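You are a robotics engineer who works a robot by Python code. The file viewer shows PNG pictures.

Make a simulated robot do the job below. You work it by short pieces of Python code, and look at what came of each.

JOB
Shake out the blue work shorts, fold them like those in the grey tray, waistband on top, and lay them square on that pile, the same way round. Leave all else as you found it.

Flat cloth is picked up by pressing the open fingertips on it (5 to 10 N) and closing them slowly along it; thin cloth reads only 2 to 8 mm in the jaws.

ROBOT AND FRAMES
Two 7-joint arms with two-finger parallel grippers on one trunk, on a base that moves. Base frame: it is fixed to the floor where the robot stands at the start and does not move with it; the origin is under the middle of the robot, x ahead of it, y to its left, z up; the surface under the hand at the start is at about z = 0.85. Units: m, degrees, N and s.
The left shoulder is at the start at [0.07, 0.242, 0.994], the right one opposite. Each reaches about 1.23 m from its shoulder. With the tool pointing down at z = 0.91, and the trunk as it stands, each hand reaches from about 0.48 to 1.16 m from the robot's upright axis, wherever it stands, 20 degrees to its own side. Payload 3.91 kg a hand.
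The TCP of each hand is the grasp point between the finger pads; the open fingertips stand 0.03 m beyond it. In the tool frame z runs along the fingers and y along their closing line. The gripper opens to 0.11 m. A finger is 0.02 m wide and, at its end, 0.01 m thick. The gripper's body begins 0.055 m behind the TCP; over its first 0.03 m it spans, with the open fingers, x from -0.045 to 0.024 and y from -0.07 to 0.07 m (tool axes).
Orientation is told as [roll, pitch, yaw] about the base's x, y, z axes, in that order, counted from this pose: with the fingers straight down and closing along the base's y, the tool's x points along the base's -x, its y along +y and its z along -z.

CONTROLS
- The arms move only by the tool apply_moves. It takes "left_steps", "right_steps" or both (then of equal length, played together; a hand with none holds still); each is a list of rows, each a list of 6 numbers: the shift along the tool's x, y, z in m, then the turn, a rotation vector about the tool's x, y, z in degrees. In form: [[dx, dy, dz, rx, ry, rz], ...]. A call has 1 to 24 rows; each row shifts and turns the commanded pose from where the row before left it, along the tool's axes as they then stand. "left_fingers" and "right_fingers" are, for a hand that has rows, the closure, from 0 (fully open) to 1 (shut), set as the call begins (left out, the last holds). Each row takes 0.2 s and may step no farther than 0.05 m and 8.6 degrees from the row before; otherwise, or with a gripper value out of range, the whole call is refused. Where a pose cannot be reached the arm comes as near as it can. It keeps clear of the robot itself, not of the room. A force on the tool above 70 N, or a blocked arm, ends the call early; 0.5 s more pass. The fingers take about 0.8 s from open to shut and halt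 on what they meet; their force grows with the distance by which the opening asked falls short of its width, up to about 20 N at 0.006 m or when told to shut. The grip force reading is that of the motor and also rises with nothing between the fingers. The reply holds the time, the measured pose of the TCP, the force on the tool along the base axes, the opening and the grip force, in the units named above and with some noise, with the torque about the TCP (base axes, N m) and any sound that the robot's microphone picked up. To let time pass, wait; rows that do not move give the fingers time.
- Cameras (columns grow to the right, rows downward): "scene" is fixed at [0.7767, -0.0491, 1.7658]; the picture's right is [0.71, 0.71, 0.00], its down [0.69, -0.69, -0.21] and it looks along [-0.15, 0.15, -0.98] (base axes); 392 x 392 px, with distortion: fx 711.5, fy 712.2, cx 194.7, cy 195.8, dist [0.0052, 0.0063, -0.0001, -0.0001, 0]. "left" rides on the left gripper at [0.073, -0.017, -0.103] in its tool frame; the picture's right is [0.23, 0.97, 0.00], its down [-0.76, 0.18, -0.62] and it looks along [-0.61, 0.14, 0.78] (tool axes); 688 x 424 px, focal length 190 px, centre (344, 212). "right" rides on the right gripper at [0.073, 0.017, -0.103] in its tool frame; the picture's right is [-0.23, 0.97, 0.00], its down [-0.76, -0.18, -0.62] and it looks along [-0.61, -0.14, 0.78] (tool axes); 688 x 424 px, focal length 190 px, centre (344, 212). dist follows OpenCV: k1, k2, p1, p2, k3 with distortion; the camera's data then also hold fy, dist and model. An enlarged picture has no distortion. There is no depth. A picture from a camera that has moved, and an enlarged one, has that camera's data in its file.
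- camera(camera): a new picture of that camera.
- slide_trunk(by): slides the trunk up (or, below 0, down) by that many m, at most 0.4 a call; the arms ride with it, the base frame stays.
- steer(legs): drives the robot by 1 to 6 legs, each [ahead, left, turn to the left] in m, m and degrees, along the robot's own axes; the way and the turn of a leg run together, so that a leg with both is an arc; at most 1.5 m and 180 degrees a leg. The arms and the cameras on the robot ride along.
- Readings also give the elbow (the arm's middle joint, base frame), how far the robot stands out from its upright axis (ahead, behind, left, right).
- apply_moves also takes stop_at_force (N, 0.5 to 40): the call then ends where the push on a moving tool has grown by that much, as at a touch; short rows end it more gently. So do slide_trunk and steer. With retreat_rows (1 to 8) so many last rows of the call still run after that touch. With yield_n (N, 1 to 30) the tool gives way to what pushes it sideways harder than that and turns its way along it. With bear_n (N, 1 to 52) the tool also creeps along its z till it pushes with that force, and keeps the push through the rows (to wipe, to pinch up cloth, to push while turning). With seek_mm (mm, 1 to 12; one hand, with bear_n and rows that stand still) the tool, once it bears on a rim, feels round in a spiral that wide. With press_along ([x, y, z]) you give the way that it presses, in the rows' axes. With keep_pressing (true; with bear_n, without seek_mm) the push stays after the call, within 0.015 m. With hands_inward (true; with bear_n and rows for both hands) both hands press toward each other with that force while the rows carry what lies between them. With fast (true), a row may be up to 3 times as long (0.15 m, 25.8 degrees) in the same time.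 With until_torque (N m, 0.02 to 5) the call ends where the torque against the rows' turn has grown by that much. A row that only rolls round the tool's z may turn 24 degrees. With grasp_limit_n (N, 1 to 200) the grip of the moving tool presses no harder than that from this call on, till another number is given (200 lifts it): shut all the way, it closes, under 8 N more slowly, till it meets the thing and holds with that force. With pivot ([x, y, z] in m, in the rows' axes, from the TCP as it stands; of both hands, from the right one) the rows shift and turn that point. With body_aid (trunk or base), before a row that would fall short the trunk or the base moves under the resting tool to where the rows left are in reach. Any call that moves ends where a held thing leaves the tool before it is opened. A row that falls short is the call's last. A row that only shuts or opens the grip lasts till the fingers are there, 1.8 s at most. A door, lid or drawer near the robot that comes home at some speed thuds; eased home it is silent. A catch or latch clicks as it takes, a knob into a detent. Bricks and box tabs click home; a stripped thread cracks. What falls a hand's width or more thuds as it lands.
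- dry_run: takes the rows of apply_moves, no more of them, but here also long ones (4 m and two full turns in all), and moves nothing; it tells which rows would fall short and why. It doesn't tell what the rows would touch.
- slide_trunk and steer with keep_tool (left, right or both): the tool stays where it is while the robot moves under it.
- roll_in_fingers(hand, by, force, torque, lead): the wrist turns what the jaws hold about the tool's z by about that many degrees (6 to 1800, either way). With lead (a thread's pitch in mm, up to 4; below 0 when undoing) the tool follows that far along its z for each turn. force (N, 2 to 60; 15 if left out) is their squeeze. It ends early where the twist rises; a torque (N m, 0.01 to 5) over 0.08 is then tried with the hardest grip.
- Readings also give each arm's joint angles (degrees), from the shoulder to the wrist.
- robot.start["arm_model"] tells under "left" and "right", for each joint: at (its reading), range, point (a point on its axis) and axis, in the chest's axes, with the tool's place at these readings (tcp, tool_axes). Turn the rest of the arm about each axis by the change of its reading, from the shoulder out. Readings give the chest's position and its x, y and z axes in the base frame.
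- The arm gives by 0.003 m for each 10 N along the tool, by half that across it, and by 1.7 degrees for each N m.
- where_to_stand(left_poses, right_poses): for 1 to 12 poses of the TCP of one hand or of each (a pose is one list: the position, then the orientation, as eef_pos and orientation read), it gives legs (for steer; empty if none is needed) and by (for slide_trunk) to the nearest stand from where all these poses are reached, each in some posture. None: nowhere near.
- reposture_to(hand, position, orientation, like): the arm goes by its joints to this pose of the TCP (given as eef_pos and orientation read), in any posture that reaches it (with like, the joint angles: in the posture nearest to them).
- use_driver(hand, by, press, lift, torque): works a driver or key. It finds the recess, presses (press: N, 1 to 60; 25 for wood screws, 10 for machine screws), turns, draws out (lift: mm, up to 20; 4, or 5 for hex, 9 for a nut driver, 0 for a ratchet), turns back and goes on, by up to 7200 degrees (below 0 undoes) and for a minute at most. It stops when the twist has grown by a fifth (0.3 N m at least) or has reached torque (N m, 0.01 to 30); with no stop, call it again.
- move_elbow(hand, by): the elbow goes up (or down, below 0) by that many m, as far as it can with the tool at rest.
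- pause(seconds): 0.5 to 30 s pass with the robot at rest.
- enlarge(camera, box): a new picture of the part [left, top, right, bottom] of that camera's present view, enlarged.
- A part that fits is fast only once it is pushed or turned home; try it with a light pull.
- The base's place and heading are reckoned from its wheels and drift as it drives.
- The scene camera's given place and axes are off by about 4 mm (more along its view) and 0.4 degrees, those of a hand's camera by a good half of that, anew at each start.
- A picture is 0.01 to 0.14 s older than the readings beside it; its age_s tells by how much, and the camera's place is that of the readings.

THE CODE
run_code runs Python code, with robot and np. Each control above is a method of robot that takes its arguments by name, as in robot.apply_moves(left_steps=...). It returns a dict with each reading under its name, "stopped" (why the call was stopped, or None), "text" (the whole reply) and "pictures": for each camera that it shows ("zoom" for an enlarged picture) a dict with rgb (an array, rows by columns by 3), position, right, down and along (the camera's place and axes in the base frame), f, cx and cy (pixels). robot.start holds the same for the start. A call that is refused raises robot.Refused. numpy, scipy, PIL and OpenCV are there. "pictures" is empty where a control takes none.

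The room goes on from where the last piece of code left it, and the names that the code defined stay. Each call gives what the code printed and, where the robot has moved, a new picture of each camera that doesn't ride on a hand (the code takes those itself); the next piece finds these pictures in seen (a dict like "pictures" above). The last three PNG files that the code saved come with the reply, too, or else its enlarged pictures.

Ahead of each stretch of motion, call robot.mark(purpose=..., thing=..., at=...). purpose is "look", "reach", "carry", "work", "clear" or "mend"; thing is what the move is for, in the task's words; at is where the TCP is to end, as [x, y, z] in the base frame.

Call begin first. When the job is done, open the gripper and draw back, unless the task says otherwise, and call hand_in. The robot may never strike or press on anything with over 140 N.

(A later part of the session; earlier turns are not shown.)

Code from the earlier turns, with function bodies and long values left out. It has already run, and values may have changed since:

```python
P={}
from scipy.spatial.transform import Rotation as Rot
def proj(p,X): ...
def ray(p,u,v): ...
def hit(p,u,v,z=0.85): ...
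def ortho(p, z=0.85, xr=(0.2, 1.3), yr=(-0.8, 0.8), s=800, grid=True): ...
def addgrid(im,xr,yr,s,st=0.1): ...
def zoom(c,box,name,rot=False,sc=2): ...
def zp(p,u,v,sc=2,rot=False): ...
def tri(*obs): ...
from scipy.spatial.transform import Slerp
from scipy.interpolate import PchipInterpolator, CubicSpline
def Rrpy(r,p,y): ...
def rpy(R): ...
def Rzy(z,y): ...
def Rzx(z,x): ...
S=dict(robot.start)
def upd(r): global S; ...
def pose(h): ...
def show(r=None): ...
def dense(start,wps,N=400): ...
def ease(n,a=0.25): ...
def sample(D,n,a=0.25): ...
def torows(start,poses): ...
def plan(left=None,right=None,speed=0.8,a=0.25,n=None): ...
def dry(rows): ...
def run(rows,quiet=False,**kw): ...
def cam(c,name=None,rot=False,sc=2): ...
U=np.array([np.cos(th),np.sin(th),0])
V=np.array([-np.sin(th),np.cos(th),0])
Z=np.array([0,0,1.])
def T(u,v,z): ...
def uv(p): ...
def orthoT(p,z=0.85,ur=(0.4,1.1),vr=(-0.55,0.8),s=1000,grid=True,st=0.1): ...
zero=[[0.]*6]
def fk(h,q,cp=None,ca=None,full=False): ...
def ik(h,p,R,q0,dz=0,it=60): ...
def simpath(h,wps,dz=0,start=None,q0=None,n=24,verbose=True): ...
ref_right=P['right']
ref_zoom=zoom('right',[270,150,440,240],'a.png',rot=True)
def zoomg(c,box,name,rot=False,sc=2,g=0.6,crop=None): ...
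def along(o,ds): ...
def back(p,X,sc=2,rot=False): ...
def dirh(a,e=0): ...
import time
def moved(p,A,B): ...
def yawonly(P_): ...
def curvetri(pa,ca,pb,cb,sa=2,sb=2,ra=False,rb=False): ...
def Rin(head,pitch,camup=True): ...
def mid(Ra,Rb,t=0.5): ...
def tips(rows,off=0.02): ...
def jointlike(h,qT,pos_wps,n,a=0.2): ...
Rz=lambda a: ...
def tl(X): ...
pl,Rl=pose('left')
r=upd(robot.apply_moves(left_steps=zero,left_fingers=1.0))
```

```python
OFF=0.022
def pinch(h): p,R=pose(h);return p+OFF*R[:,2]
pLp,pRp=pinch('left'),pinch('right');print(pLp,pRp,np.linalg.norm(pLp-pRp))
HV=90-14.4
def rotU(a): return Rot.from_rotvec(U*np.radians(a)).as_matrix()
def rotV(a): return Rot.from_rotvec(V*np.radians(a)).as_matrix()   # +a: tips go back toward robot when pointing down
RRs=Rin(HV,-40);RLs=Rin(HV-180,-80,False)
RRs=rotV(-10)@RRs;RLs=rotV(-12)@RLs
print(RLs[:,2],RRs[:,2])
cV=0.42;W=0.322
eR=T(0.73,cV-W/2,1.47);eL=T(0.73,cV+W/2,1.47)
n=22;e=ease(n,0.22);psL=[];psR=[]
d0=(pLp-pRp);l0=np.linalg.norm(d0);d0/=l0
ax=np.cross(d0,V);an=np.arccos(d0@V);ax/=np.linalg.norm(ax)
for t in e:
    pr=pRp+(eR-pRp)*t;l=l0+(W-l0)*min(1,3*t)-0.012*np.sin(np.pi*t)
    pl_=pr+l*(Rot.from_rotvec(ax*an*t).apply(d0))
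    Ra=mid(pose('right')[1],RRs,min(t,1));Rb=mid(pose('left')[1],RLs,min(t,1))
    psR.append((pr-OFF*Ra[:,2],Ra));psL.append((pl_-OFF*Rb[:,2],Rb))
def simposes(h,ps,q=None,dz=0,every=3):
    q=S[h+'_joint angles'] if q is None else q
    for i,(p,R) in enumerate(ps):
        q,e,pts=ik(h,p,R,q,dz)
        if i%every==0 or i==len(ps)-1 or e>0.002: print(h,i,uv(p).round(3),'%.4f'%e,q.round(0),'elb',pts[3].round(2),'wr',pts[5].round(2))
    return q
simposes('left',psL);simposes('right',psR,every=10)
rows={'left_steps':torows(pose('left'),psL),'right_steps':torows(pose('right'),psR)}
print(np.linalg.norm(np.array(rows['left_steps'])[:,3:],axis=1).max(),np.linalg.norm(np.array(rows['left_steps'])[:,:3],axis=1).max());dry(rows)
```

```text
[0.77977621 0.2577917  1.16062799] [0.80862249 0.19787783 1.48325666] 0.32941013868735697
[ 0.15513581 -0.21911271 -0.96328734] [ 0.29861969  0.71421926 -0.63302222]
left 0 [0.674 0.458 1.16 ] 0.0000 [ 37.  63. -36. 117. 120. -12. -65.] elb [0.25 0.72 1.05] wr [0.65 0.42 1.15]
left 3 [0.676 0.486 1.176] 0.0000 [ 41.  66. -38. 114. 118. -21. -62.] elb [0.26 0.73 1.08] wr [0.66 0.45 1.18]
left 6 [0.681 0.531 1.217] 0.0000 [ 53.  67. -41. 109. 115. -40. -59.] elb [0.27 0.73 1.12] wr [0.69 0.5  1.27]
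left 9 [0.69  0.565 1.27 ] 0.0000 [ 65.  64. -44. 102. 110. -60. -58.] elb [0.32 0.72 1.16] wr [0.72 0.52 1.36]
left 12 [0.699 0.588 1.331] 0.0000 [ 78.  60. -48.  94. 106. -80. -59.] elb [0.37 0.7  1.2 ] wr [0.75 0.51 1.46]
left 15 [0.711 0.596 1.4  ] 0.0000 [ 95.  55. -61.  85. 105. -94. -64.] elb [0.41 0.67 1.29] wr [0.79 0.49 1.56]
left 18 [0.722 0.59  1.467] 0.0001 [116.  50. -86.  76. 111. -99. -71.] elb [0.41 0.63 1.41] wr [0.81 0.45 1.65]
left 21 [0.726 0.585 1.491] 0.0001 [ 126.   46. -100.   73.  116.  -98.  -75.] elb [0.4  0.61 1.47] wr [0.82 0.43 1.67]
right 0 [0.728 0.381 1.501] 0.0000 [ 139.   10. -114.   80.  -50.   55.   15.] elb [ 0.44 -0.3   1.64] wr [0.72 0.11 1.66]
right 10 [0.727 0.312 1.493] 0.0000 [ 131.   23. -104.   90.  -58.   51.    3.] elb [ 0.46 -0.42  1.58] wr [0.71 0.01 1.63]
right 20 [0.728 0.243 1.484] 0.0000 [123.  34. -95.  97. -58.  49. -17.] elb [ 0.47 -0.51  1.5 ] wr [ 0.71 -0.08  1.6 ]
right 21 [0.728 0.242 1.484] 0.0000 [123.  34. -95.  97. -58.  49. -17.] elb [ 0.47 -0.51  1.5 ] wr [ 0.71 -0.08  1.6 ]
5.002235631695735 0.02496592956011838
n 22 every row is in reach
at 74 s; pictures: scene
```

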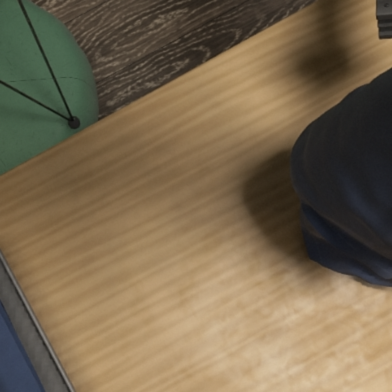

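```python
robot.mark(purpose='work',thing='blue work shorts (spread by the waistband)',at=psL[-1][0].round(3).tolist())
run(rows)
time.sleep(1)
cam('left','l.png',True);cam('right','r.png');print(np.linalg.norm(pinch('left')-pinch('right')))
```

```text
t 78.8 stopped None
  left [0.8483, 0.3862, 1.4907] [12.4, -9.9, -106.5] F [0.2, -1.0, -1.7] w 0.0021 g 20.3 q [111.7, 46.9, -74.2, 74.7, 103.4, -108.9, -70.7] elb [0.434, 0.613, 1.399]
  right [0.7649, 0.0534, 1.4833] [14.9, 49.1, -93.1] F [-0.7, 0.2, -0.6] w 0.0032 g 20.2 q [129.6, 33.4, -102.2, 97.9, -51.4, 45.2, -19.5] elb [0.438, -0.51, 1.538]
0.3223538901619748
at 81 s; pictures: scene, l.png, r.png
```

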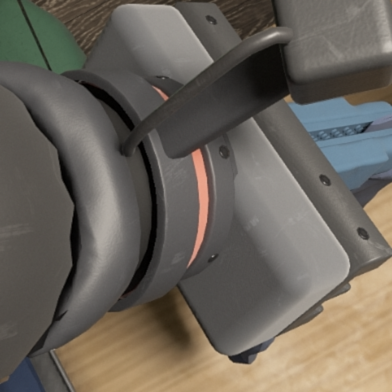

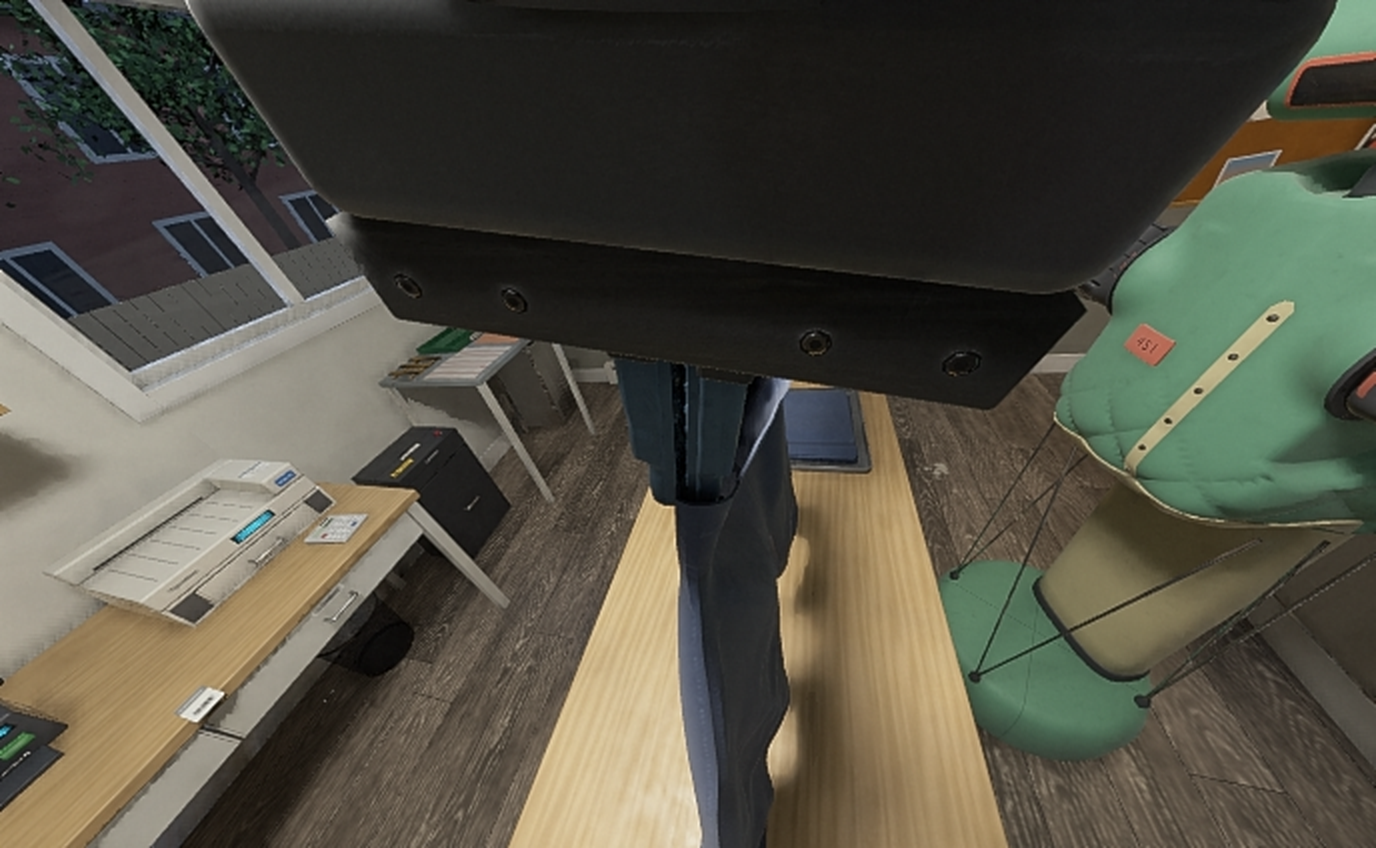

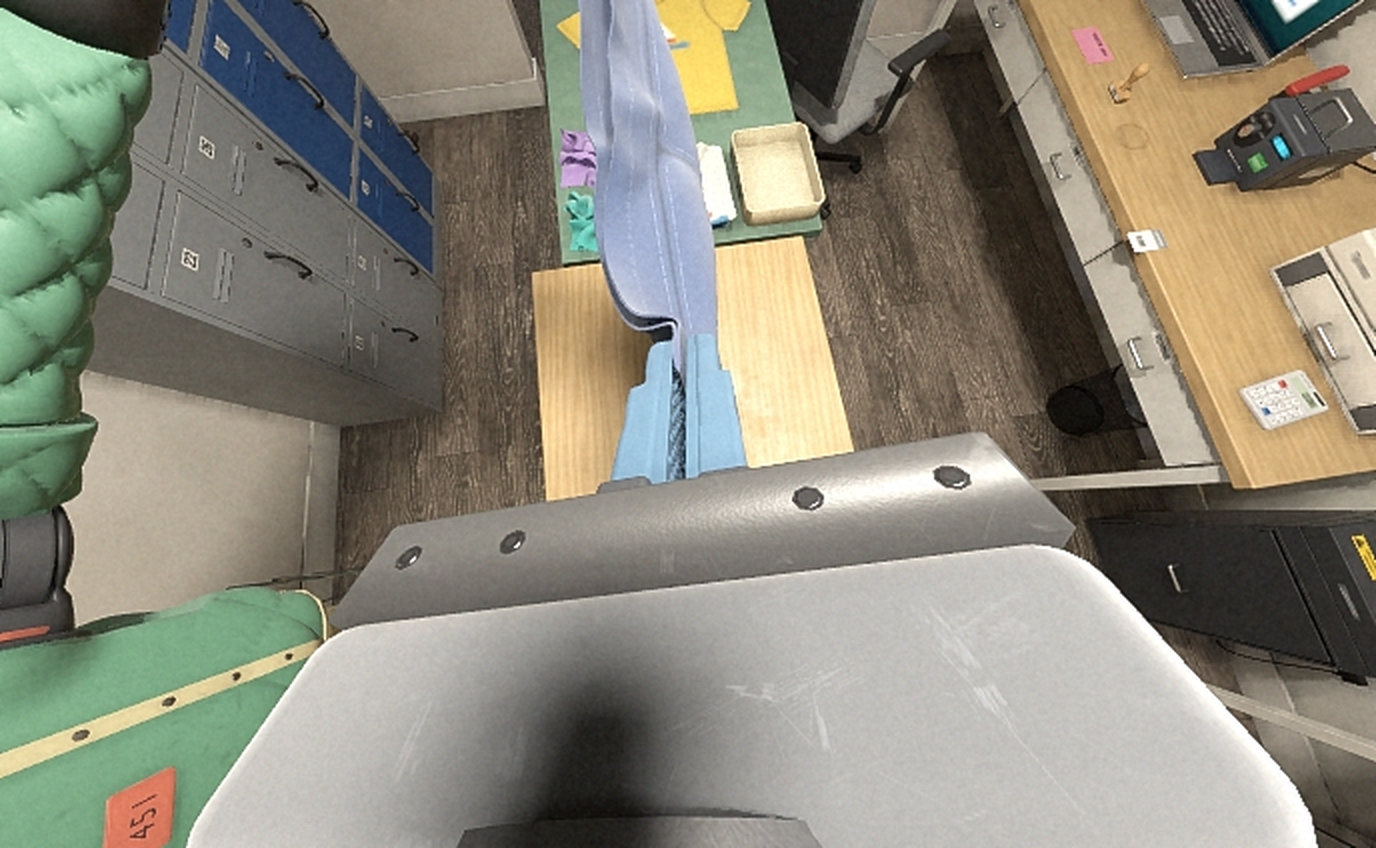

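```python
def pairposes(seq,RL_,RR_):
    # seq: list of (u,vcentre,z,width)
    L=[];R=[]
    for i,(u,v,z,w) in enumerate(seq):
        a=RL_[i] if isinstance(RL_,list) else RL_;b=RR_[i] if isinstance(RR_,list) else RR_
        L.append((T(u,v+w/2,z)-OFF*a[:,2],a));R.append((T(u,v-w/2,z)-OFF*b[:,2],b))
    return L,R
def pairrows(L,R): return {'left_steps':torows(pose('left'),L),'right_steps':torows(pose('right'),R)}
RR2=rotV(-10)@Rin(HV,-20)
W=0.332
seq=[(0.73,cV,1.47,0.322+0.01*t) for t in(0.2,0.55,0.85,1)]
Rl_=[mid(pose('right')[1],RR2,t) for t in(0.2,0.55,0.85,1)]
up=(0.765,cV,1.52,W);dn=(0.695,cV,1.415,W)
seq+=[up,up,dn,dn,up,up,dn,dn,up,up,dn,dn,(0.715,cV,1.45,W),(0.73,cV,1.47,W)]
Rl_+=[RR2]*(len(seq)-4)
L,R=pairposes(seq,RLs,Rl_);rows=pairrows(L,R)
simposes('left',L,every=4);simposes('right',R,every=4)
print(np.linalg.norm(np.array(rows['left_steps'])[:,:3],axis=1).max())
robot.mark(purpose='work',thing='blue work shorts (shake out)',at=L[-1][0].round(3).tolist())
run(rows,fast=True)
time.sleep(2)
cam('left','l.png',True);cam('right','r.png');print(np.linalg.norm(pinch('left')-pinch('right')))
```

```text
left 0 [0.726 0.586 1.491] 0.0002 [ 119.   47.  -88.   73.  110. -103.  -73.] elb [0.42 0.61 1.44] wr [0.82 0.43 1.67]
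left 4 [0.76  0.59  1.541] 0.0001 [ 129.   40. -105.   61.  120. -100.  -81.] elb [0.42 0.56 1.51] wr [0.85 0.42 1.72]
left 8 [0.76  0.59  1.541] 0.0001 [ 131.   39. -108.   61.  122.  -99.  -82.] elb [0.42 0.56 1.52] wr [0.85 0.42 1.72]
left 12 [0.76  0.59  1.541] 0.0001 [ 131.   39. -110.   61.  123.  -99.  -82.] elb [0.41 0.56 1.53] wr [0.85 0.42 1.72]
left 16 [0.71  0.59  1.471] 0.0000 [ 131.   48. -109.   77.  120.  -94.  -76.] elb [0.37 0.62 1.49] wr [0.81 0.44 1.65]
left 17 [0.726 0.59  1.491] 0.0000 [ 131.   46. -109.   73.  121.  -95.  -78.] elb [0.38 0.61 1.5 ] wr [0.82 0.43 1.67]
right 0 [0.728 0.24  1.483] 0.0000 [ 127.   34. -101.   98.  -51.   42.  -21.] elb [ 0.45 -0.52  1.52] wr [ 0.71 -0.09  1.59]
right 4 [0.764 0.233 1.527] 0.0000 [119.  37. -92.  94. -46.  35. -31.] elb [ 0.47 -0.54  1.46] wr [ 0.74 -0.13  1.59]
right 8 [0.764 0.233 1.527] 0.0000 [118.  37. -91.  94. -47.  35. -30.] elb [ 0.47 -0.54  1.46] wr [ 0.74 -0.13  1.59]
right 12 [0.764 0.233 1.527] 0.0000 [118.  37. -90.  94. -47.  36. -30.] elb [ 0.48 -0.54  1.46] wr [ 0.74 -0.13  1.59]
right 16 [0.714 0.233 1.457] 0.0000 [118.  40. -95. 105. -53.  27. -24.] elb [ 0.46 -0.56  1.45] wr [ 0.69 -0.12  1.52]
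right 17 [0.729 0.233 1.477] 0.0000 [118.  39. -93. 102. -52.  30. -25.] elb [ 0.47 -0.55  1.45] wr [ 0.71 -0.13  1.54]
0.12619429464123963
t 86.4 stopped None
  left [0.8495, 0.3884, 1.4917] [12.0, -9.8, -106.4] F [0.0, -0.6, -1.6] w 0.0021 g 20.2 q [116.6, 47.4, -82.5, 74.0, 107.5, -106.0, -72.0] elb [0.42, 0.615, 1.424]
  right [0.7648, 0.0437, 1.4772] [27.4, 67.7, -78.7] F [-0.2, 0.0, -0.4] w 0.0032 g 19.9 q [120.0, 39.6, -95.1, 103.3, -49.9, 28.7, -26.3] elb [0.453, -0.558, 1.461]
0.3304416186315179
at 90 s; pictures: scene, l.png, r.png
```

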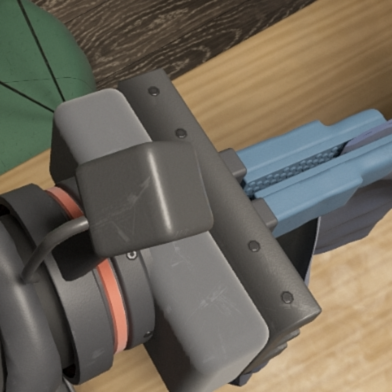

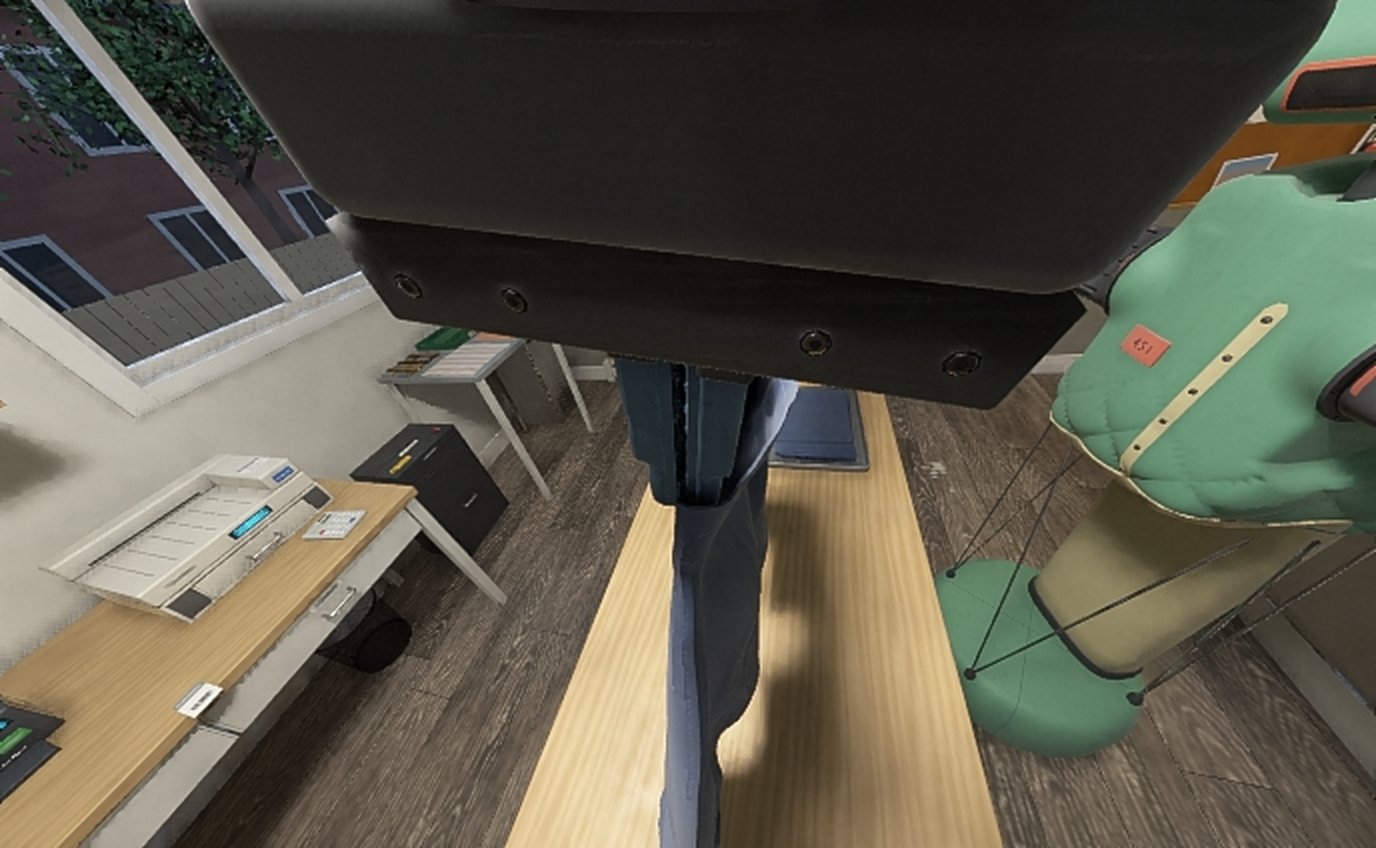

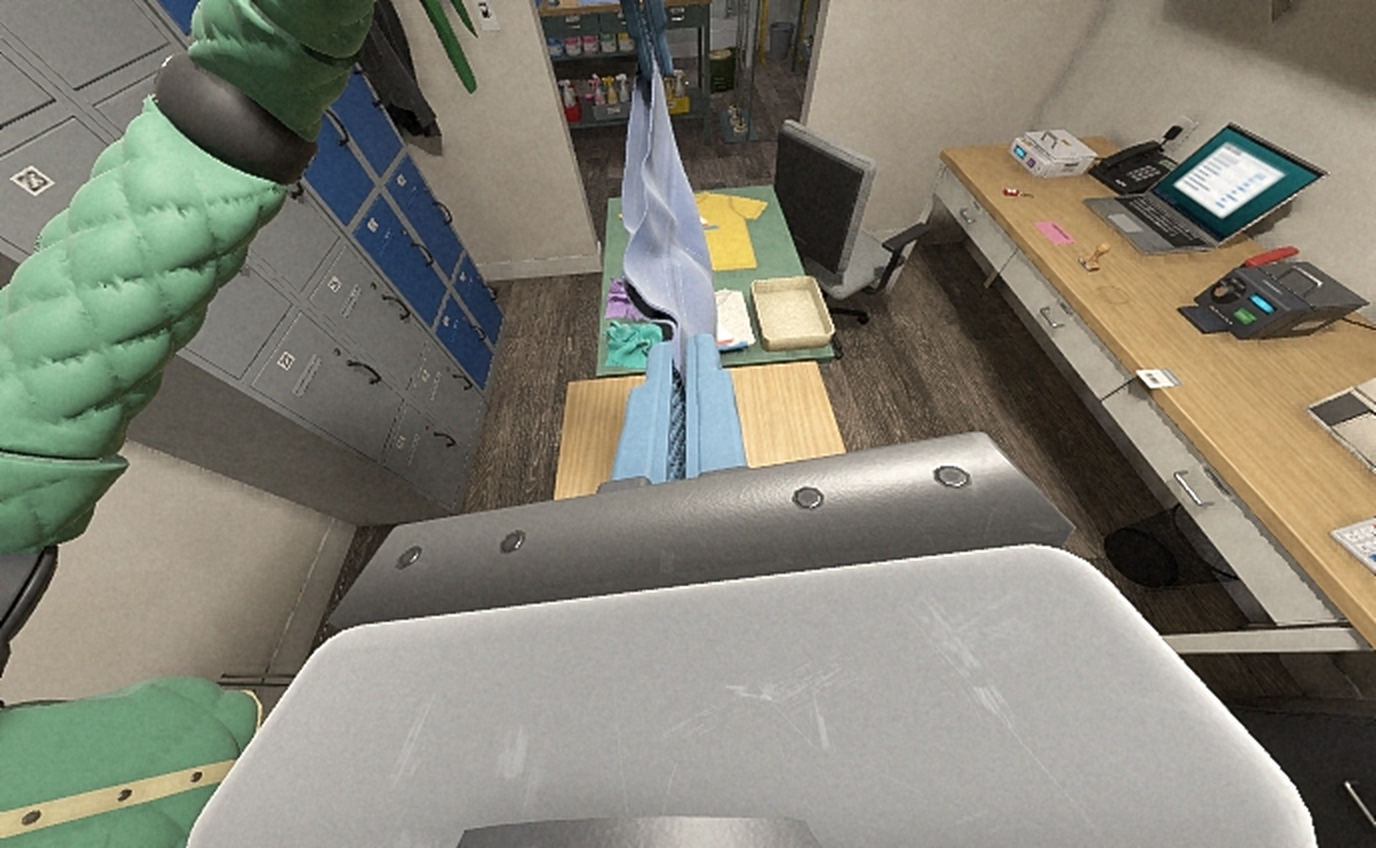

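```python
poseRef=(np.array([0.5402,-0.3615,1.4495]),Rrpy(0,-0.1,-1.0))
c17=moved(ref_right,poseRef,(np.array([0.648,-0.0802,1.2717]),Rrpy(0.8,87.2,-117.3)))
for nm,a,b in[('trigger',(162,245),(1197,527)),('nozzle',(125,172),(1243,455)),('collar',(232,245),(1275,570))]:
    X,e=tri(zp(ref_zoom,*a,2,True),zp(c17,*b));print(nm,uv(X),e)
print('base',uv(hit(*zp(ref_zoom,350,478,2,True))))
m1=zoomg('left',[270,0,420,190],'a.png',rot=True,g=0.6)
m2=zoomg('right',[280,10,400,190],'b.png',g=0.9)
```

```text
trigger [0.9825 0.0613 1.0255] [0.0018 0.0018]
nozzle [0.9801 0.0654 1.0865] [0.0119 0.0119]
collar [0.9668 0.021  1.0446] [0.0019 0.0019]
base [0.9669 0.0111 0.85  ]
at 93 s; pictures: a.png, b.png
```

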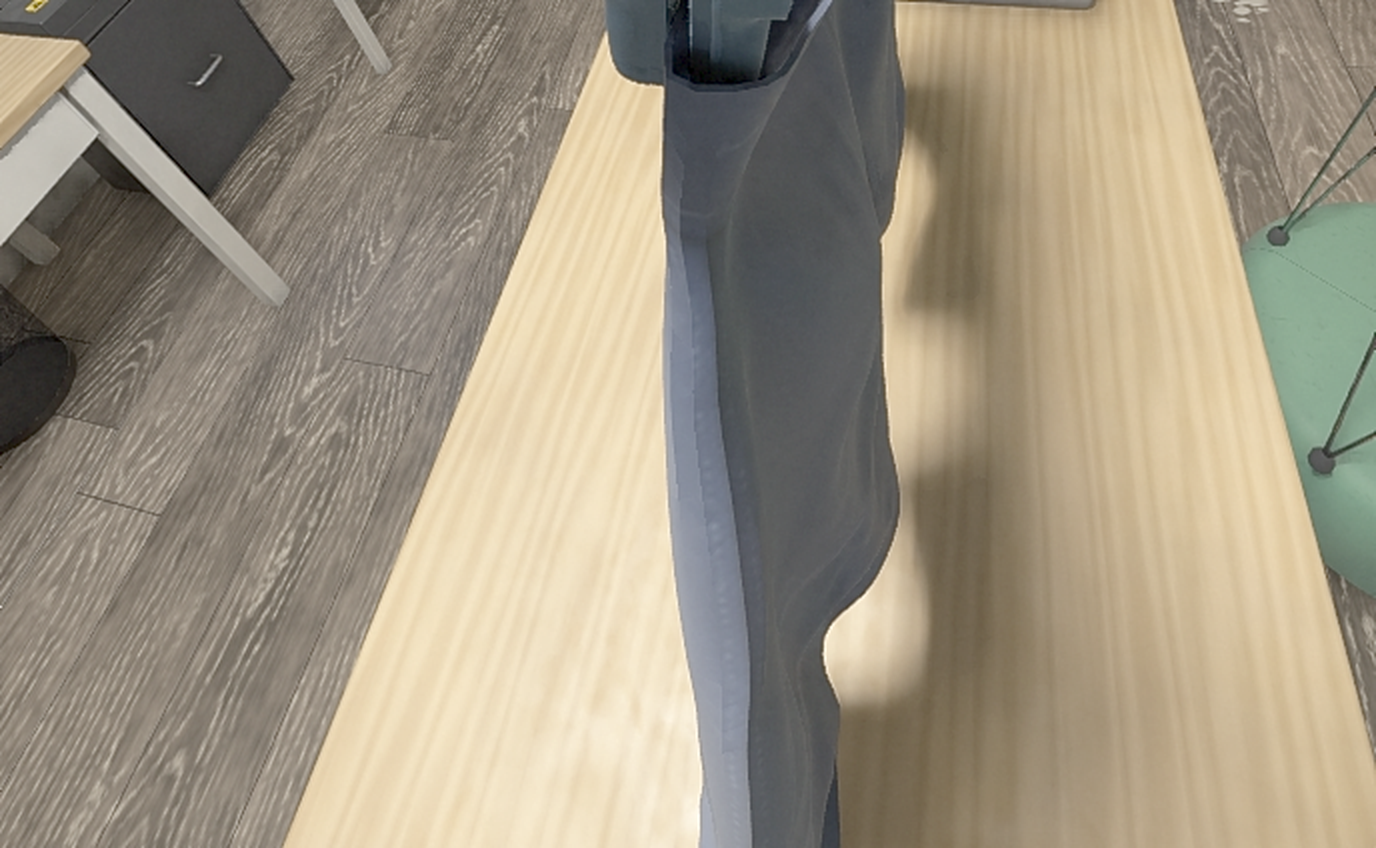

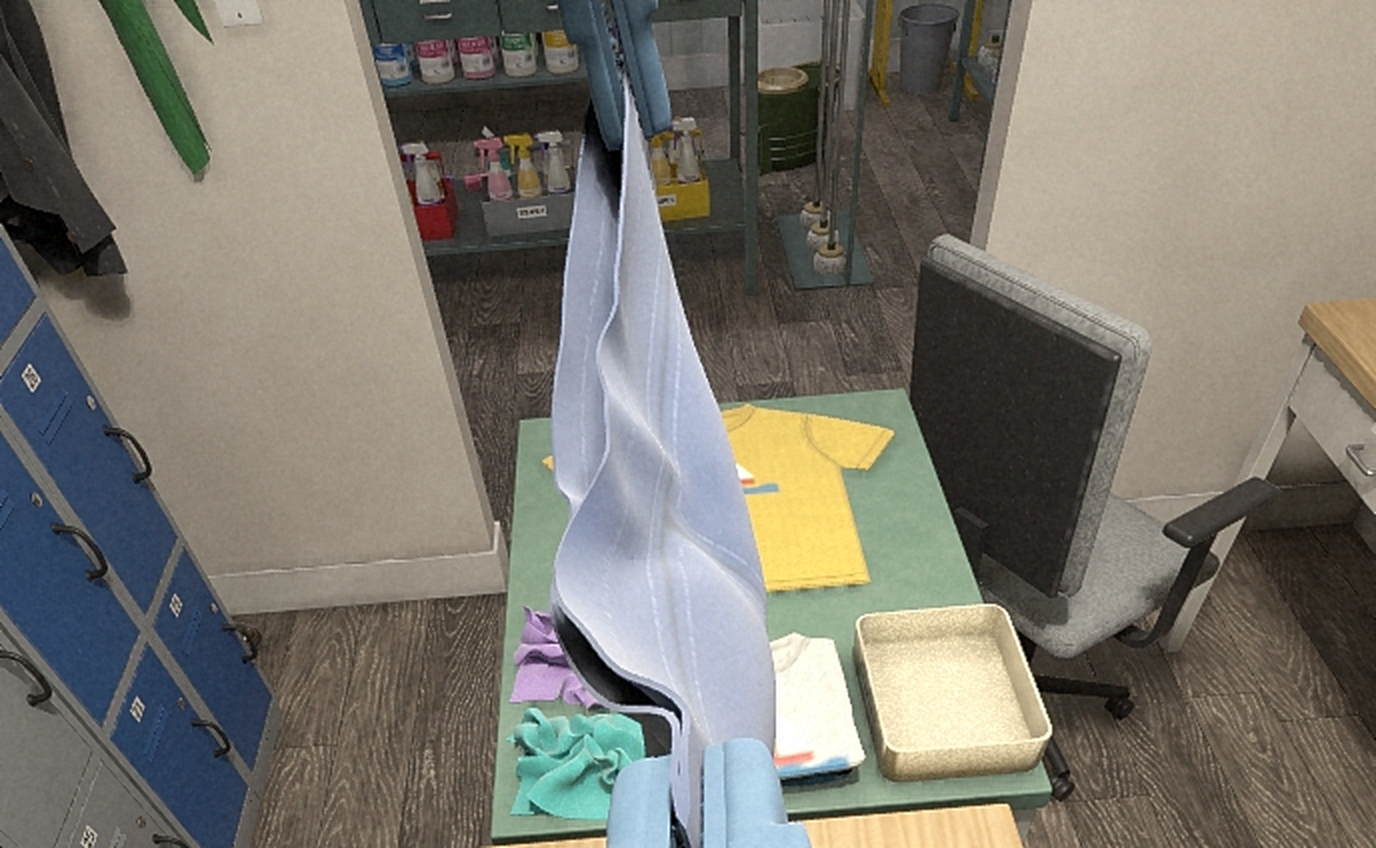

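```python
cV=0.435;W=0.341
RLa=pose('left')[1];RRa=pose('right')[1]
RLf=rotV(-30)@Rin(HV-180,-80,False); RRf=rotV(-25)@Rin(HV,-22)
RLe=rotV(-52)@Rin(HV-180,-85,False)
RRe=Rzx(0.3*U+0.7*V-0.62*Z,-U+0.25*Z)
print(rpy(RRe),uv(RRe[:,1]),uv(RRe[:,0]))
def curve(pts,n,a=0.2):
    pts=np.array(pts,float);s=np.r_[0,np.cumsum(np.linalg.norm(np.diff(pts[:,:3],axis=0),axis=1))]
    return PchipInterpolator(s,pts)(ease(n,a)*s[-1])
def slerps(Rs,ts): return list(Slerp(np.arange(len(Rs)),Rot.from_matrix(Rs))(np.clip(ts,0,len(Rs)-1)).as_matrix())
c1=curve([(0.73,0.42,1.47,0.332,0),(0.86,0.43,1.475,0.34,0.5),(0.995,cV,1.44,W,1)],13,0.45)
c2=curve([(0.995,cV,1.44,W,1),(0.975,cV,1.385,W,1.03),(0.93,cV,1.33,W,1.1),(0.74,cV,1.135,W,1.45),(0.56,cV,0.96,W,1.85),(0.465,cV,0.892,W,2)],24,0.15)
def mk(c,RLs_,RRs_): return pairposes([tuple(x[:4]) for x in c],slerps(RLs_,c[:,4]),slerps(RRs_,c[:,4]))
L1,R1=mk(c1,[RLa,RLf,RLe],[RRa,RRf,RRe]);L2,R2=mk(c2,[RLa,RLf,RLe],[RRa,RRf,RRe])
simposes('left',L1+L2,every=6);simposes('right',R1+R2,every=6)
dry(pairrows(L1+L2,R1+R2))
def lowest(p,R):
    pts=[p+R@[x,y,z] for x in(-.045,.024) for y in(-.07,.07) for z in(-.055,-.085)]+[p+R@[0.073,0,-0.103]-0.025*Z]+[p+R@[x,y,.03] for x in(-.01,.01) for y in(-.012,.012)]
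    return np.array([uv(q) for q in pts])
print(lowest(*L2[-1]).round(3));print(lowest(*R2[-1]).round(3))
```

```text
[ 50.80115345  -2.64635798 -35.44214841] [0.1935 0.6027 0.7741] [-0.9323  0.3587 -0.0462]
left 0 [0.729 0.59  1.492] 0.0002 [ 119.   47.  -89.   72.  110. -103.  -74.] elb [0.42 0.61 1.44] wr [0.82 0.43 1.67]
left 6 [0.875 0.605 1.494] 0.0000 [118.  34. -94.  49. 110. -91. -88.] elb [0.49 0.51 1.46] wr [0.94 0.42 1.67]
left 12 [0.984 0.609 1.459] 0.0000 [ 112.   20.  -91.   23.  107.  -84. -101.] elb [0.56 0.39 1.44] wr [1.02 0.4  1.62]
left 18 [0.899 0.609 1.326] 0.0000 [106.  43. -91.  67. 101. -70. -83.] elb [0.48 0.59 1.36] wr [0.93 0.42 1.48]
left 24 [0.738 0.608 1.164] 0.0000 [ 98.  65. -94. 101.  87. -54. -69.] elb [0.33 0.72 1.28] wr [0.76 0.46 1.31]
left 30 [0.576 0.608 1.002] 0.0000 [ 85.  83. -98. 121.  62. -34. -56.] elb [0.17 0.78 1.23] wr [0.58 0.5  1.13]
left 36 [0.448 0.607 0.906] 0.0000 [  72.   94. -102.  129.   27.  -21.  -33.] elb [0.07 0.78 1.24] wr [0.44 0.53 1.02]
right 0 [0.732 0.234 1.478] 0.0000 [119.  39. -95. 102. -50.  29. -27.] elb [ 0.47 -0.55  1.45] wr [ 0.71 -0.13  1.54]
right 6 [0.88  0.24  1.481] 0.0000 [110.  33. -88.  82. -48.  39. -47.] elb [ 0.52 -0.5   1.41] wr [ 0.85 -0.15  1.55]
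right 12 [0.992 0.244 1.448] 0.0000 [104.  27. -84.  65. -48.  44. -64.] elb [ 0.56 -0.45  1.37] wr [ 0.95 -0.17  1.51]
right 18 [0.907 0.244 1.317] 0.0000 [101.  34. -90.  86. -57.  32. -61.] elb [ 0.53 -0.52  1.33] wr [ 0.87 -0.15  1.39]
right 24 [0.748 0.246 1.158] 0.0000 [ 106.   37. -108.  110.  -99.   18.  -33.] elb [ 0.51 -0.54  1.35] wr [ 0.71 -0.1   1.25]
right 30 [0.586 0.248 1.   ] 0.0001 [  77.   37.  -93.  127. -142.   46.  -28.] elb [ 0.52 -0.53  1.14] wr [ 0.55 -0.04  1.11]
right 36 [0.458 0.249 0.906] 0.0001 [  39.   28.  -72.  134. -161.   70.  -56.] elb [ 0.39 -0.46  0.86] wr [0.42 0.01 1.03]
n 37 every row is in reach
[[0.358 0.567 0.886]
 [0.335 0.57  0.905]
 [0.445 0.567 0.997]
 [0.421 0.57  1.015]
 [0.363 0.636 0.883]
 [0.34  0.639 0.901]
 [0.449 0.636 0.993]
 [0.426 0.639 1.012]
 [0.372 0.689 0.94 ]
 [0.463 0.595 0.878]
 [0.478 0.595 0.897]
 [0.465 0.615 0.877]
 [0.479 0.615 0.896]]
[[0.47  0.151 0.888]
 [0.461 0.13  0.907]
 [0.497 0.236 0.997]
 [0.488 0.214 1.016]
 [0.406 0.176 0.885]
 [0.396 0.155 0.904]
 [0.433 0.26  0.994]
 [0.424 0.239 1.013]
 [0.359 0.202 0.942]
 [0.474 0.259 0.878]
 [0.479 0.274 0.897]
 [0.456 0.267 0.877]
 [0.46  0.281 0.896]]
at 96 s; pictures: scene
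```

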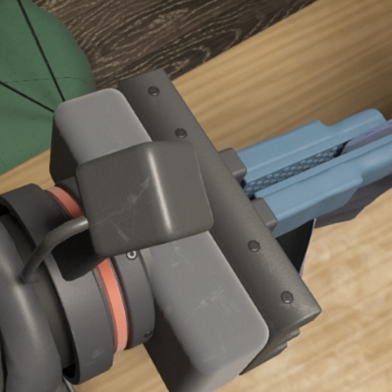

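```python
RRf=rotV(-22)@Rin(HV,-32)
RRe=Rzx(0.27*U+0.48*V-0.84*Z,-U+0.3*V)
print(rpy(RRe),uv(RRe[:,1]),uv(RRe[:,0]))
c2=curve([(0.995,cV,1.44,W,1),(0.975,cV,1.385,W,1.03),(0.93,cV,1.33,W,1.1),(0.74,cV,1.135,W,1.5),(0.56,cV,0.96,0.339,1.85),(0.465,cV,0.885,0.337,2)],24,0.15)
L1,R1=mk(c1,[RLa,RLf,RLe],[RRa,RRf,RRe]);L2,R2=mk(c2,[RLa,RLf,RLe],[RRa,RRf,RRe])
simposes('right',R1+R2,every=4)
dry(pairrows(L1+L2,R1+R2))
print(lowest(*R2[-1]).round(3)[:,2].min())
```

```text
[ 32.79608142  -5.80915743 -34.83073393] [0.2421 0.8069 0.5389] [-0.9323  0.3473 -0.1012]
right 0 [0.732 0.234 1.478] 0.0000 [119.  39. -95. 102. -50.  29. -27.] elb [ 0.46 -0.55  1.45] wr [ 0.71 -0.13  1.54]
right 4 [0.809 0.238 1.483] 0.0000 [116.  35. -93.  91. -50.  37. -35.] elb [ 0.49 -0.53  1.44] wr [ 0.78 -0.13  1.56]
right 8 [0.942 0.244 1.469] 0.0000 [111.  28. -91.  71. -51.  46. -49.] elb [ 0.53 -0.46  1.42] wr [ 0.9  -0.15  1.56]
right 12 [0.991 0.246 1.451] 0.0000 [109.  25. -90.  63. -51.  49. -55.] elb [ 0.55 -0.44  1.41] wr [ 0.94 -0.16  1.54]
right 16 [0.957 0.246 1.376] 0.0000 [107.  29. -93.  74. -56.  44. -53.] elb [ 0.54 -0.47  1.38] wr [ 0.91 -0.14  1.47]
right 20 [0.854 0.247 1.266] 0.0000 [107.  34. -99.  93. -69.  37. -49.] elb [ 0.52 -0.51  1.37] wr [ 0.82 -0.11  1.38]
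right 24 [0.747 0.249 1.161] 0.0000 [ 107.   34. -106.  108.  -89.   35.  -41.] elb [ 0.52 -0.52  1.37] wr [ 0.72 -0.06  1.29]
right 28 [0.639 0.252 1.055] 0.0000 [ 102.   32. -109.  119. -114.   41.  -29.] elb [ 0.54 -0.5   1.33] wr [ 0.62 -0.02  1.2 ]
right 32 [0.526 0.254 0.954] 0.0000 [  93.   26. -110.  128. -133.   56.  -24.] elb [ 0.58 -0.44  1.25] wr [0.5  0.03 1.11]
right 36 [0.459 0.256 0.903] 0.0001 [  85.   21. -110.  130. -141.   66.  -23.] elb [ 0.59 -0.4   1.19] wr [0.44 0.06 1.06]
n 37 every row is in reach
0.871
at 97 s; pictures: scene
```

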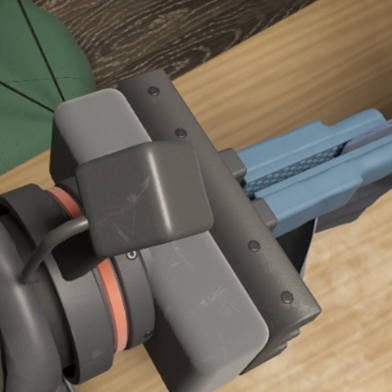

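```python
robot.mark(purpose='work',thing='blue work shorts (lay out flat)',at=L2[-1][0].round(3).tolist())
run(pairrows(L1,R1))
cam('left','l.png',True);cam('right','r.png');print(np.linalg.norm(pinch('left')-pinch('right')))
```

```text
t 100.3 stopped None
  left [1.1054, 0.3452, 1.4587] [30.0, -8.6, -109.6] F [-0.1, -0.9, -1.1] w 0.0021 g 20.4 q [110.5, 23.0, -81.1, 30.0, 98.2, -85.9, -97.6] elb [0.548, 0.42, 1.429]
  right [1.0198, -0.0068, 1.4525] [37.8, 52.0, -73.1] F [-0.1, 0.2, -0.5] w 0.0032 g 20.4 q [111.3, 26.1, -92.1, 66.0, -50.5, 47.4, -53.9] elb [0.538, -0.447, 1.425]
0.3396946353262885
at 102 s; pictures: scene, l.png, r.png
```

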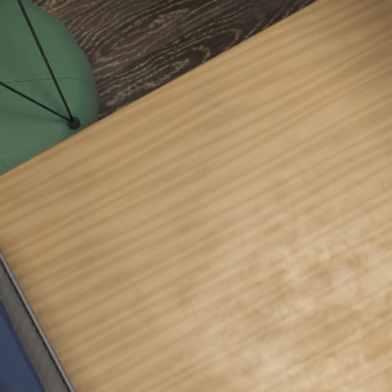

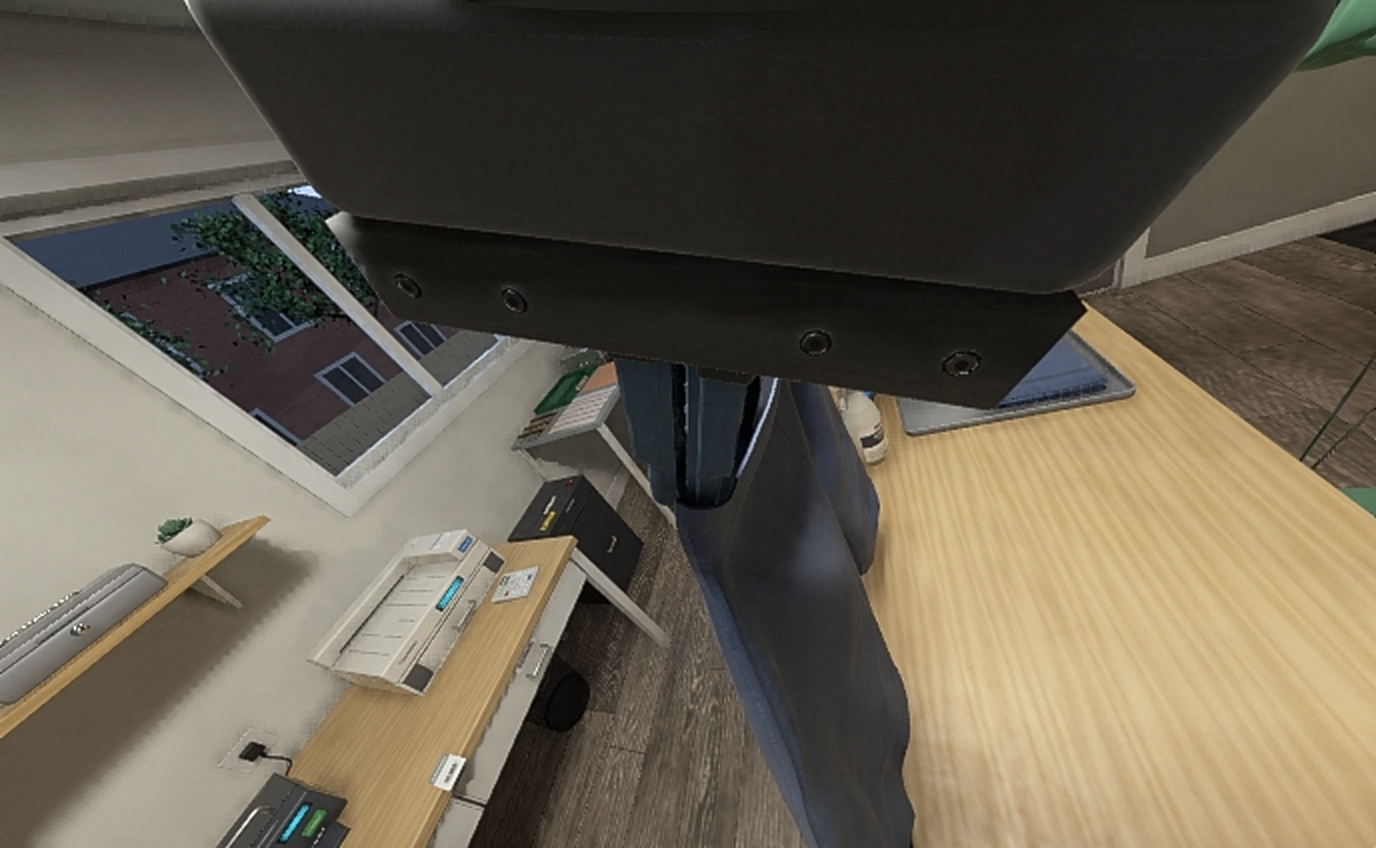

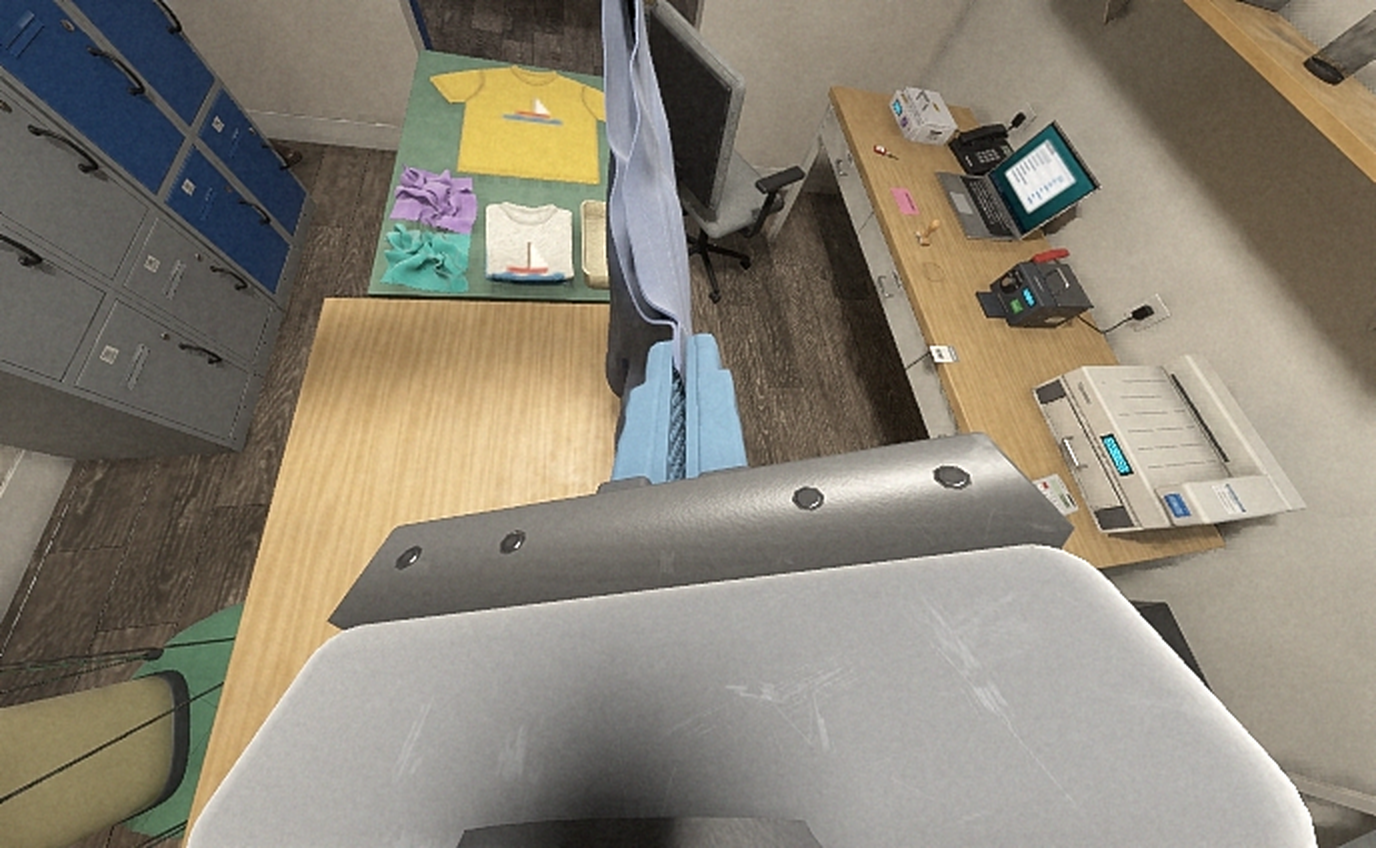

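```python
run(pairrows(L2,R2))
cam('left','l.png',True);cam('right','r.png',True);cam('scene');print(np.linalg.norm(pinch('left')-pinch('right')))
orthoT(P['scene'],0.855,(0.4,1.1),(-0.05,0.8),1300).save('o.png')
```

```text
t 107.5 stopped None
  left [0.5872, 0.4746, 0.8948] [52.3, -2.9, -108.3] F [0.1, -1.1, 0.3] w 0.0021 g 19.7 q [69.6, 93.3, -100.9, 128.9, 21.9, -21.1, -28.4] elb [0.073, 0.784, 1.236]
  right [0.5078, 0.1305, 0.9031] [32.7, -6.1, -34.7] F [0.0, 1.0, 0.2] w 0.0034 g 20.1 q [100.4, 14.2, -123.5, 131.5, -143.1, 55.9, -7.8] elb [0.597, -0.345, 1.321]
0.3407346870355776
at 108 s; pictures: scene, l.png, r.png, o.png
```

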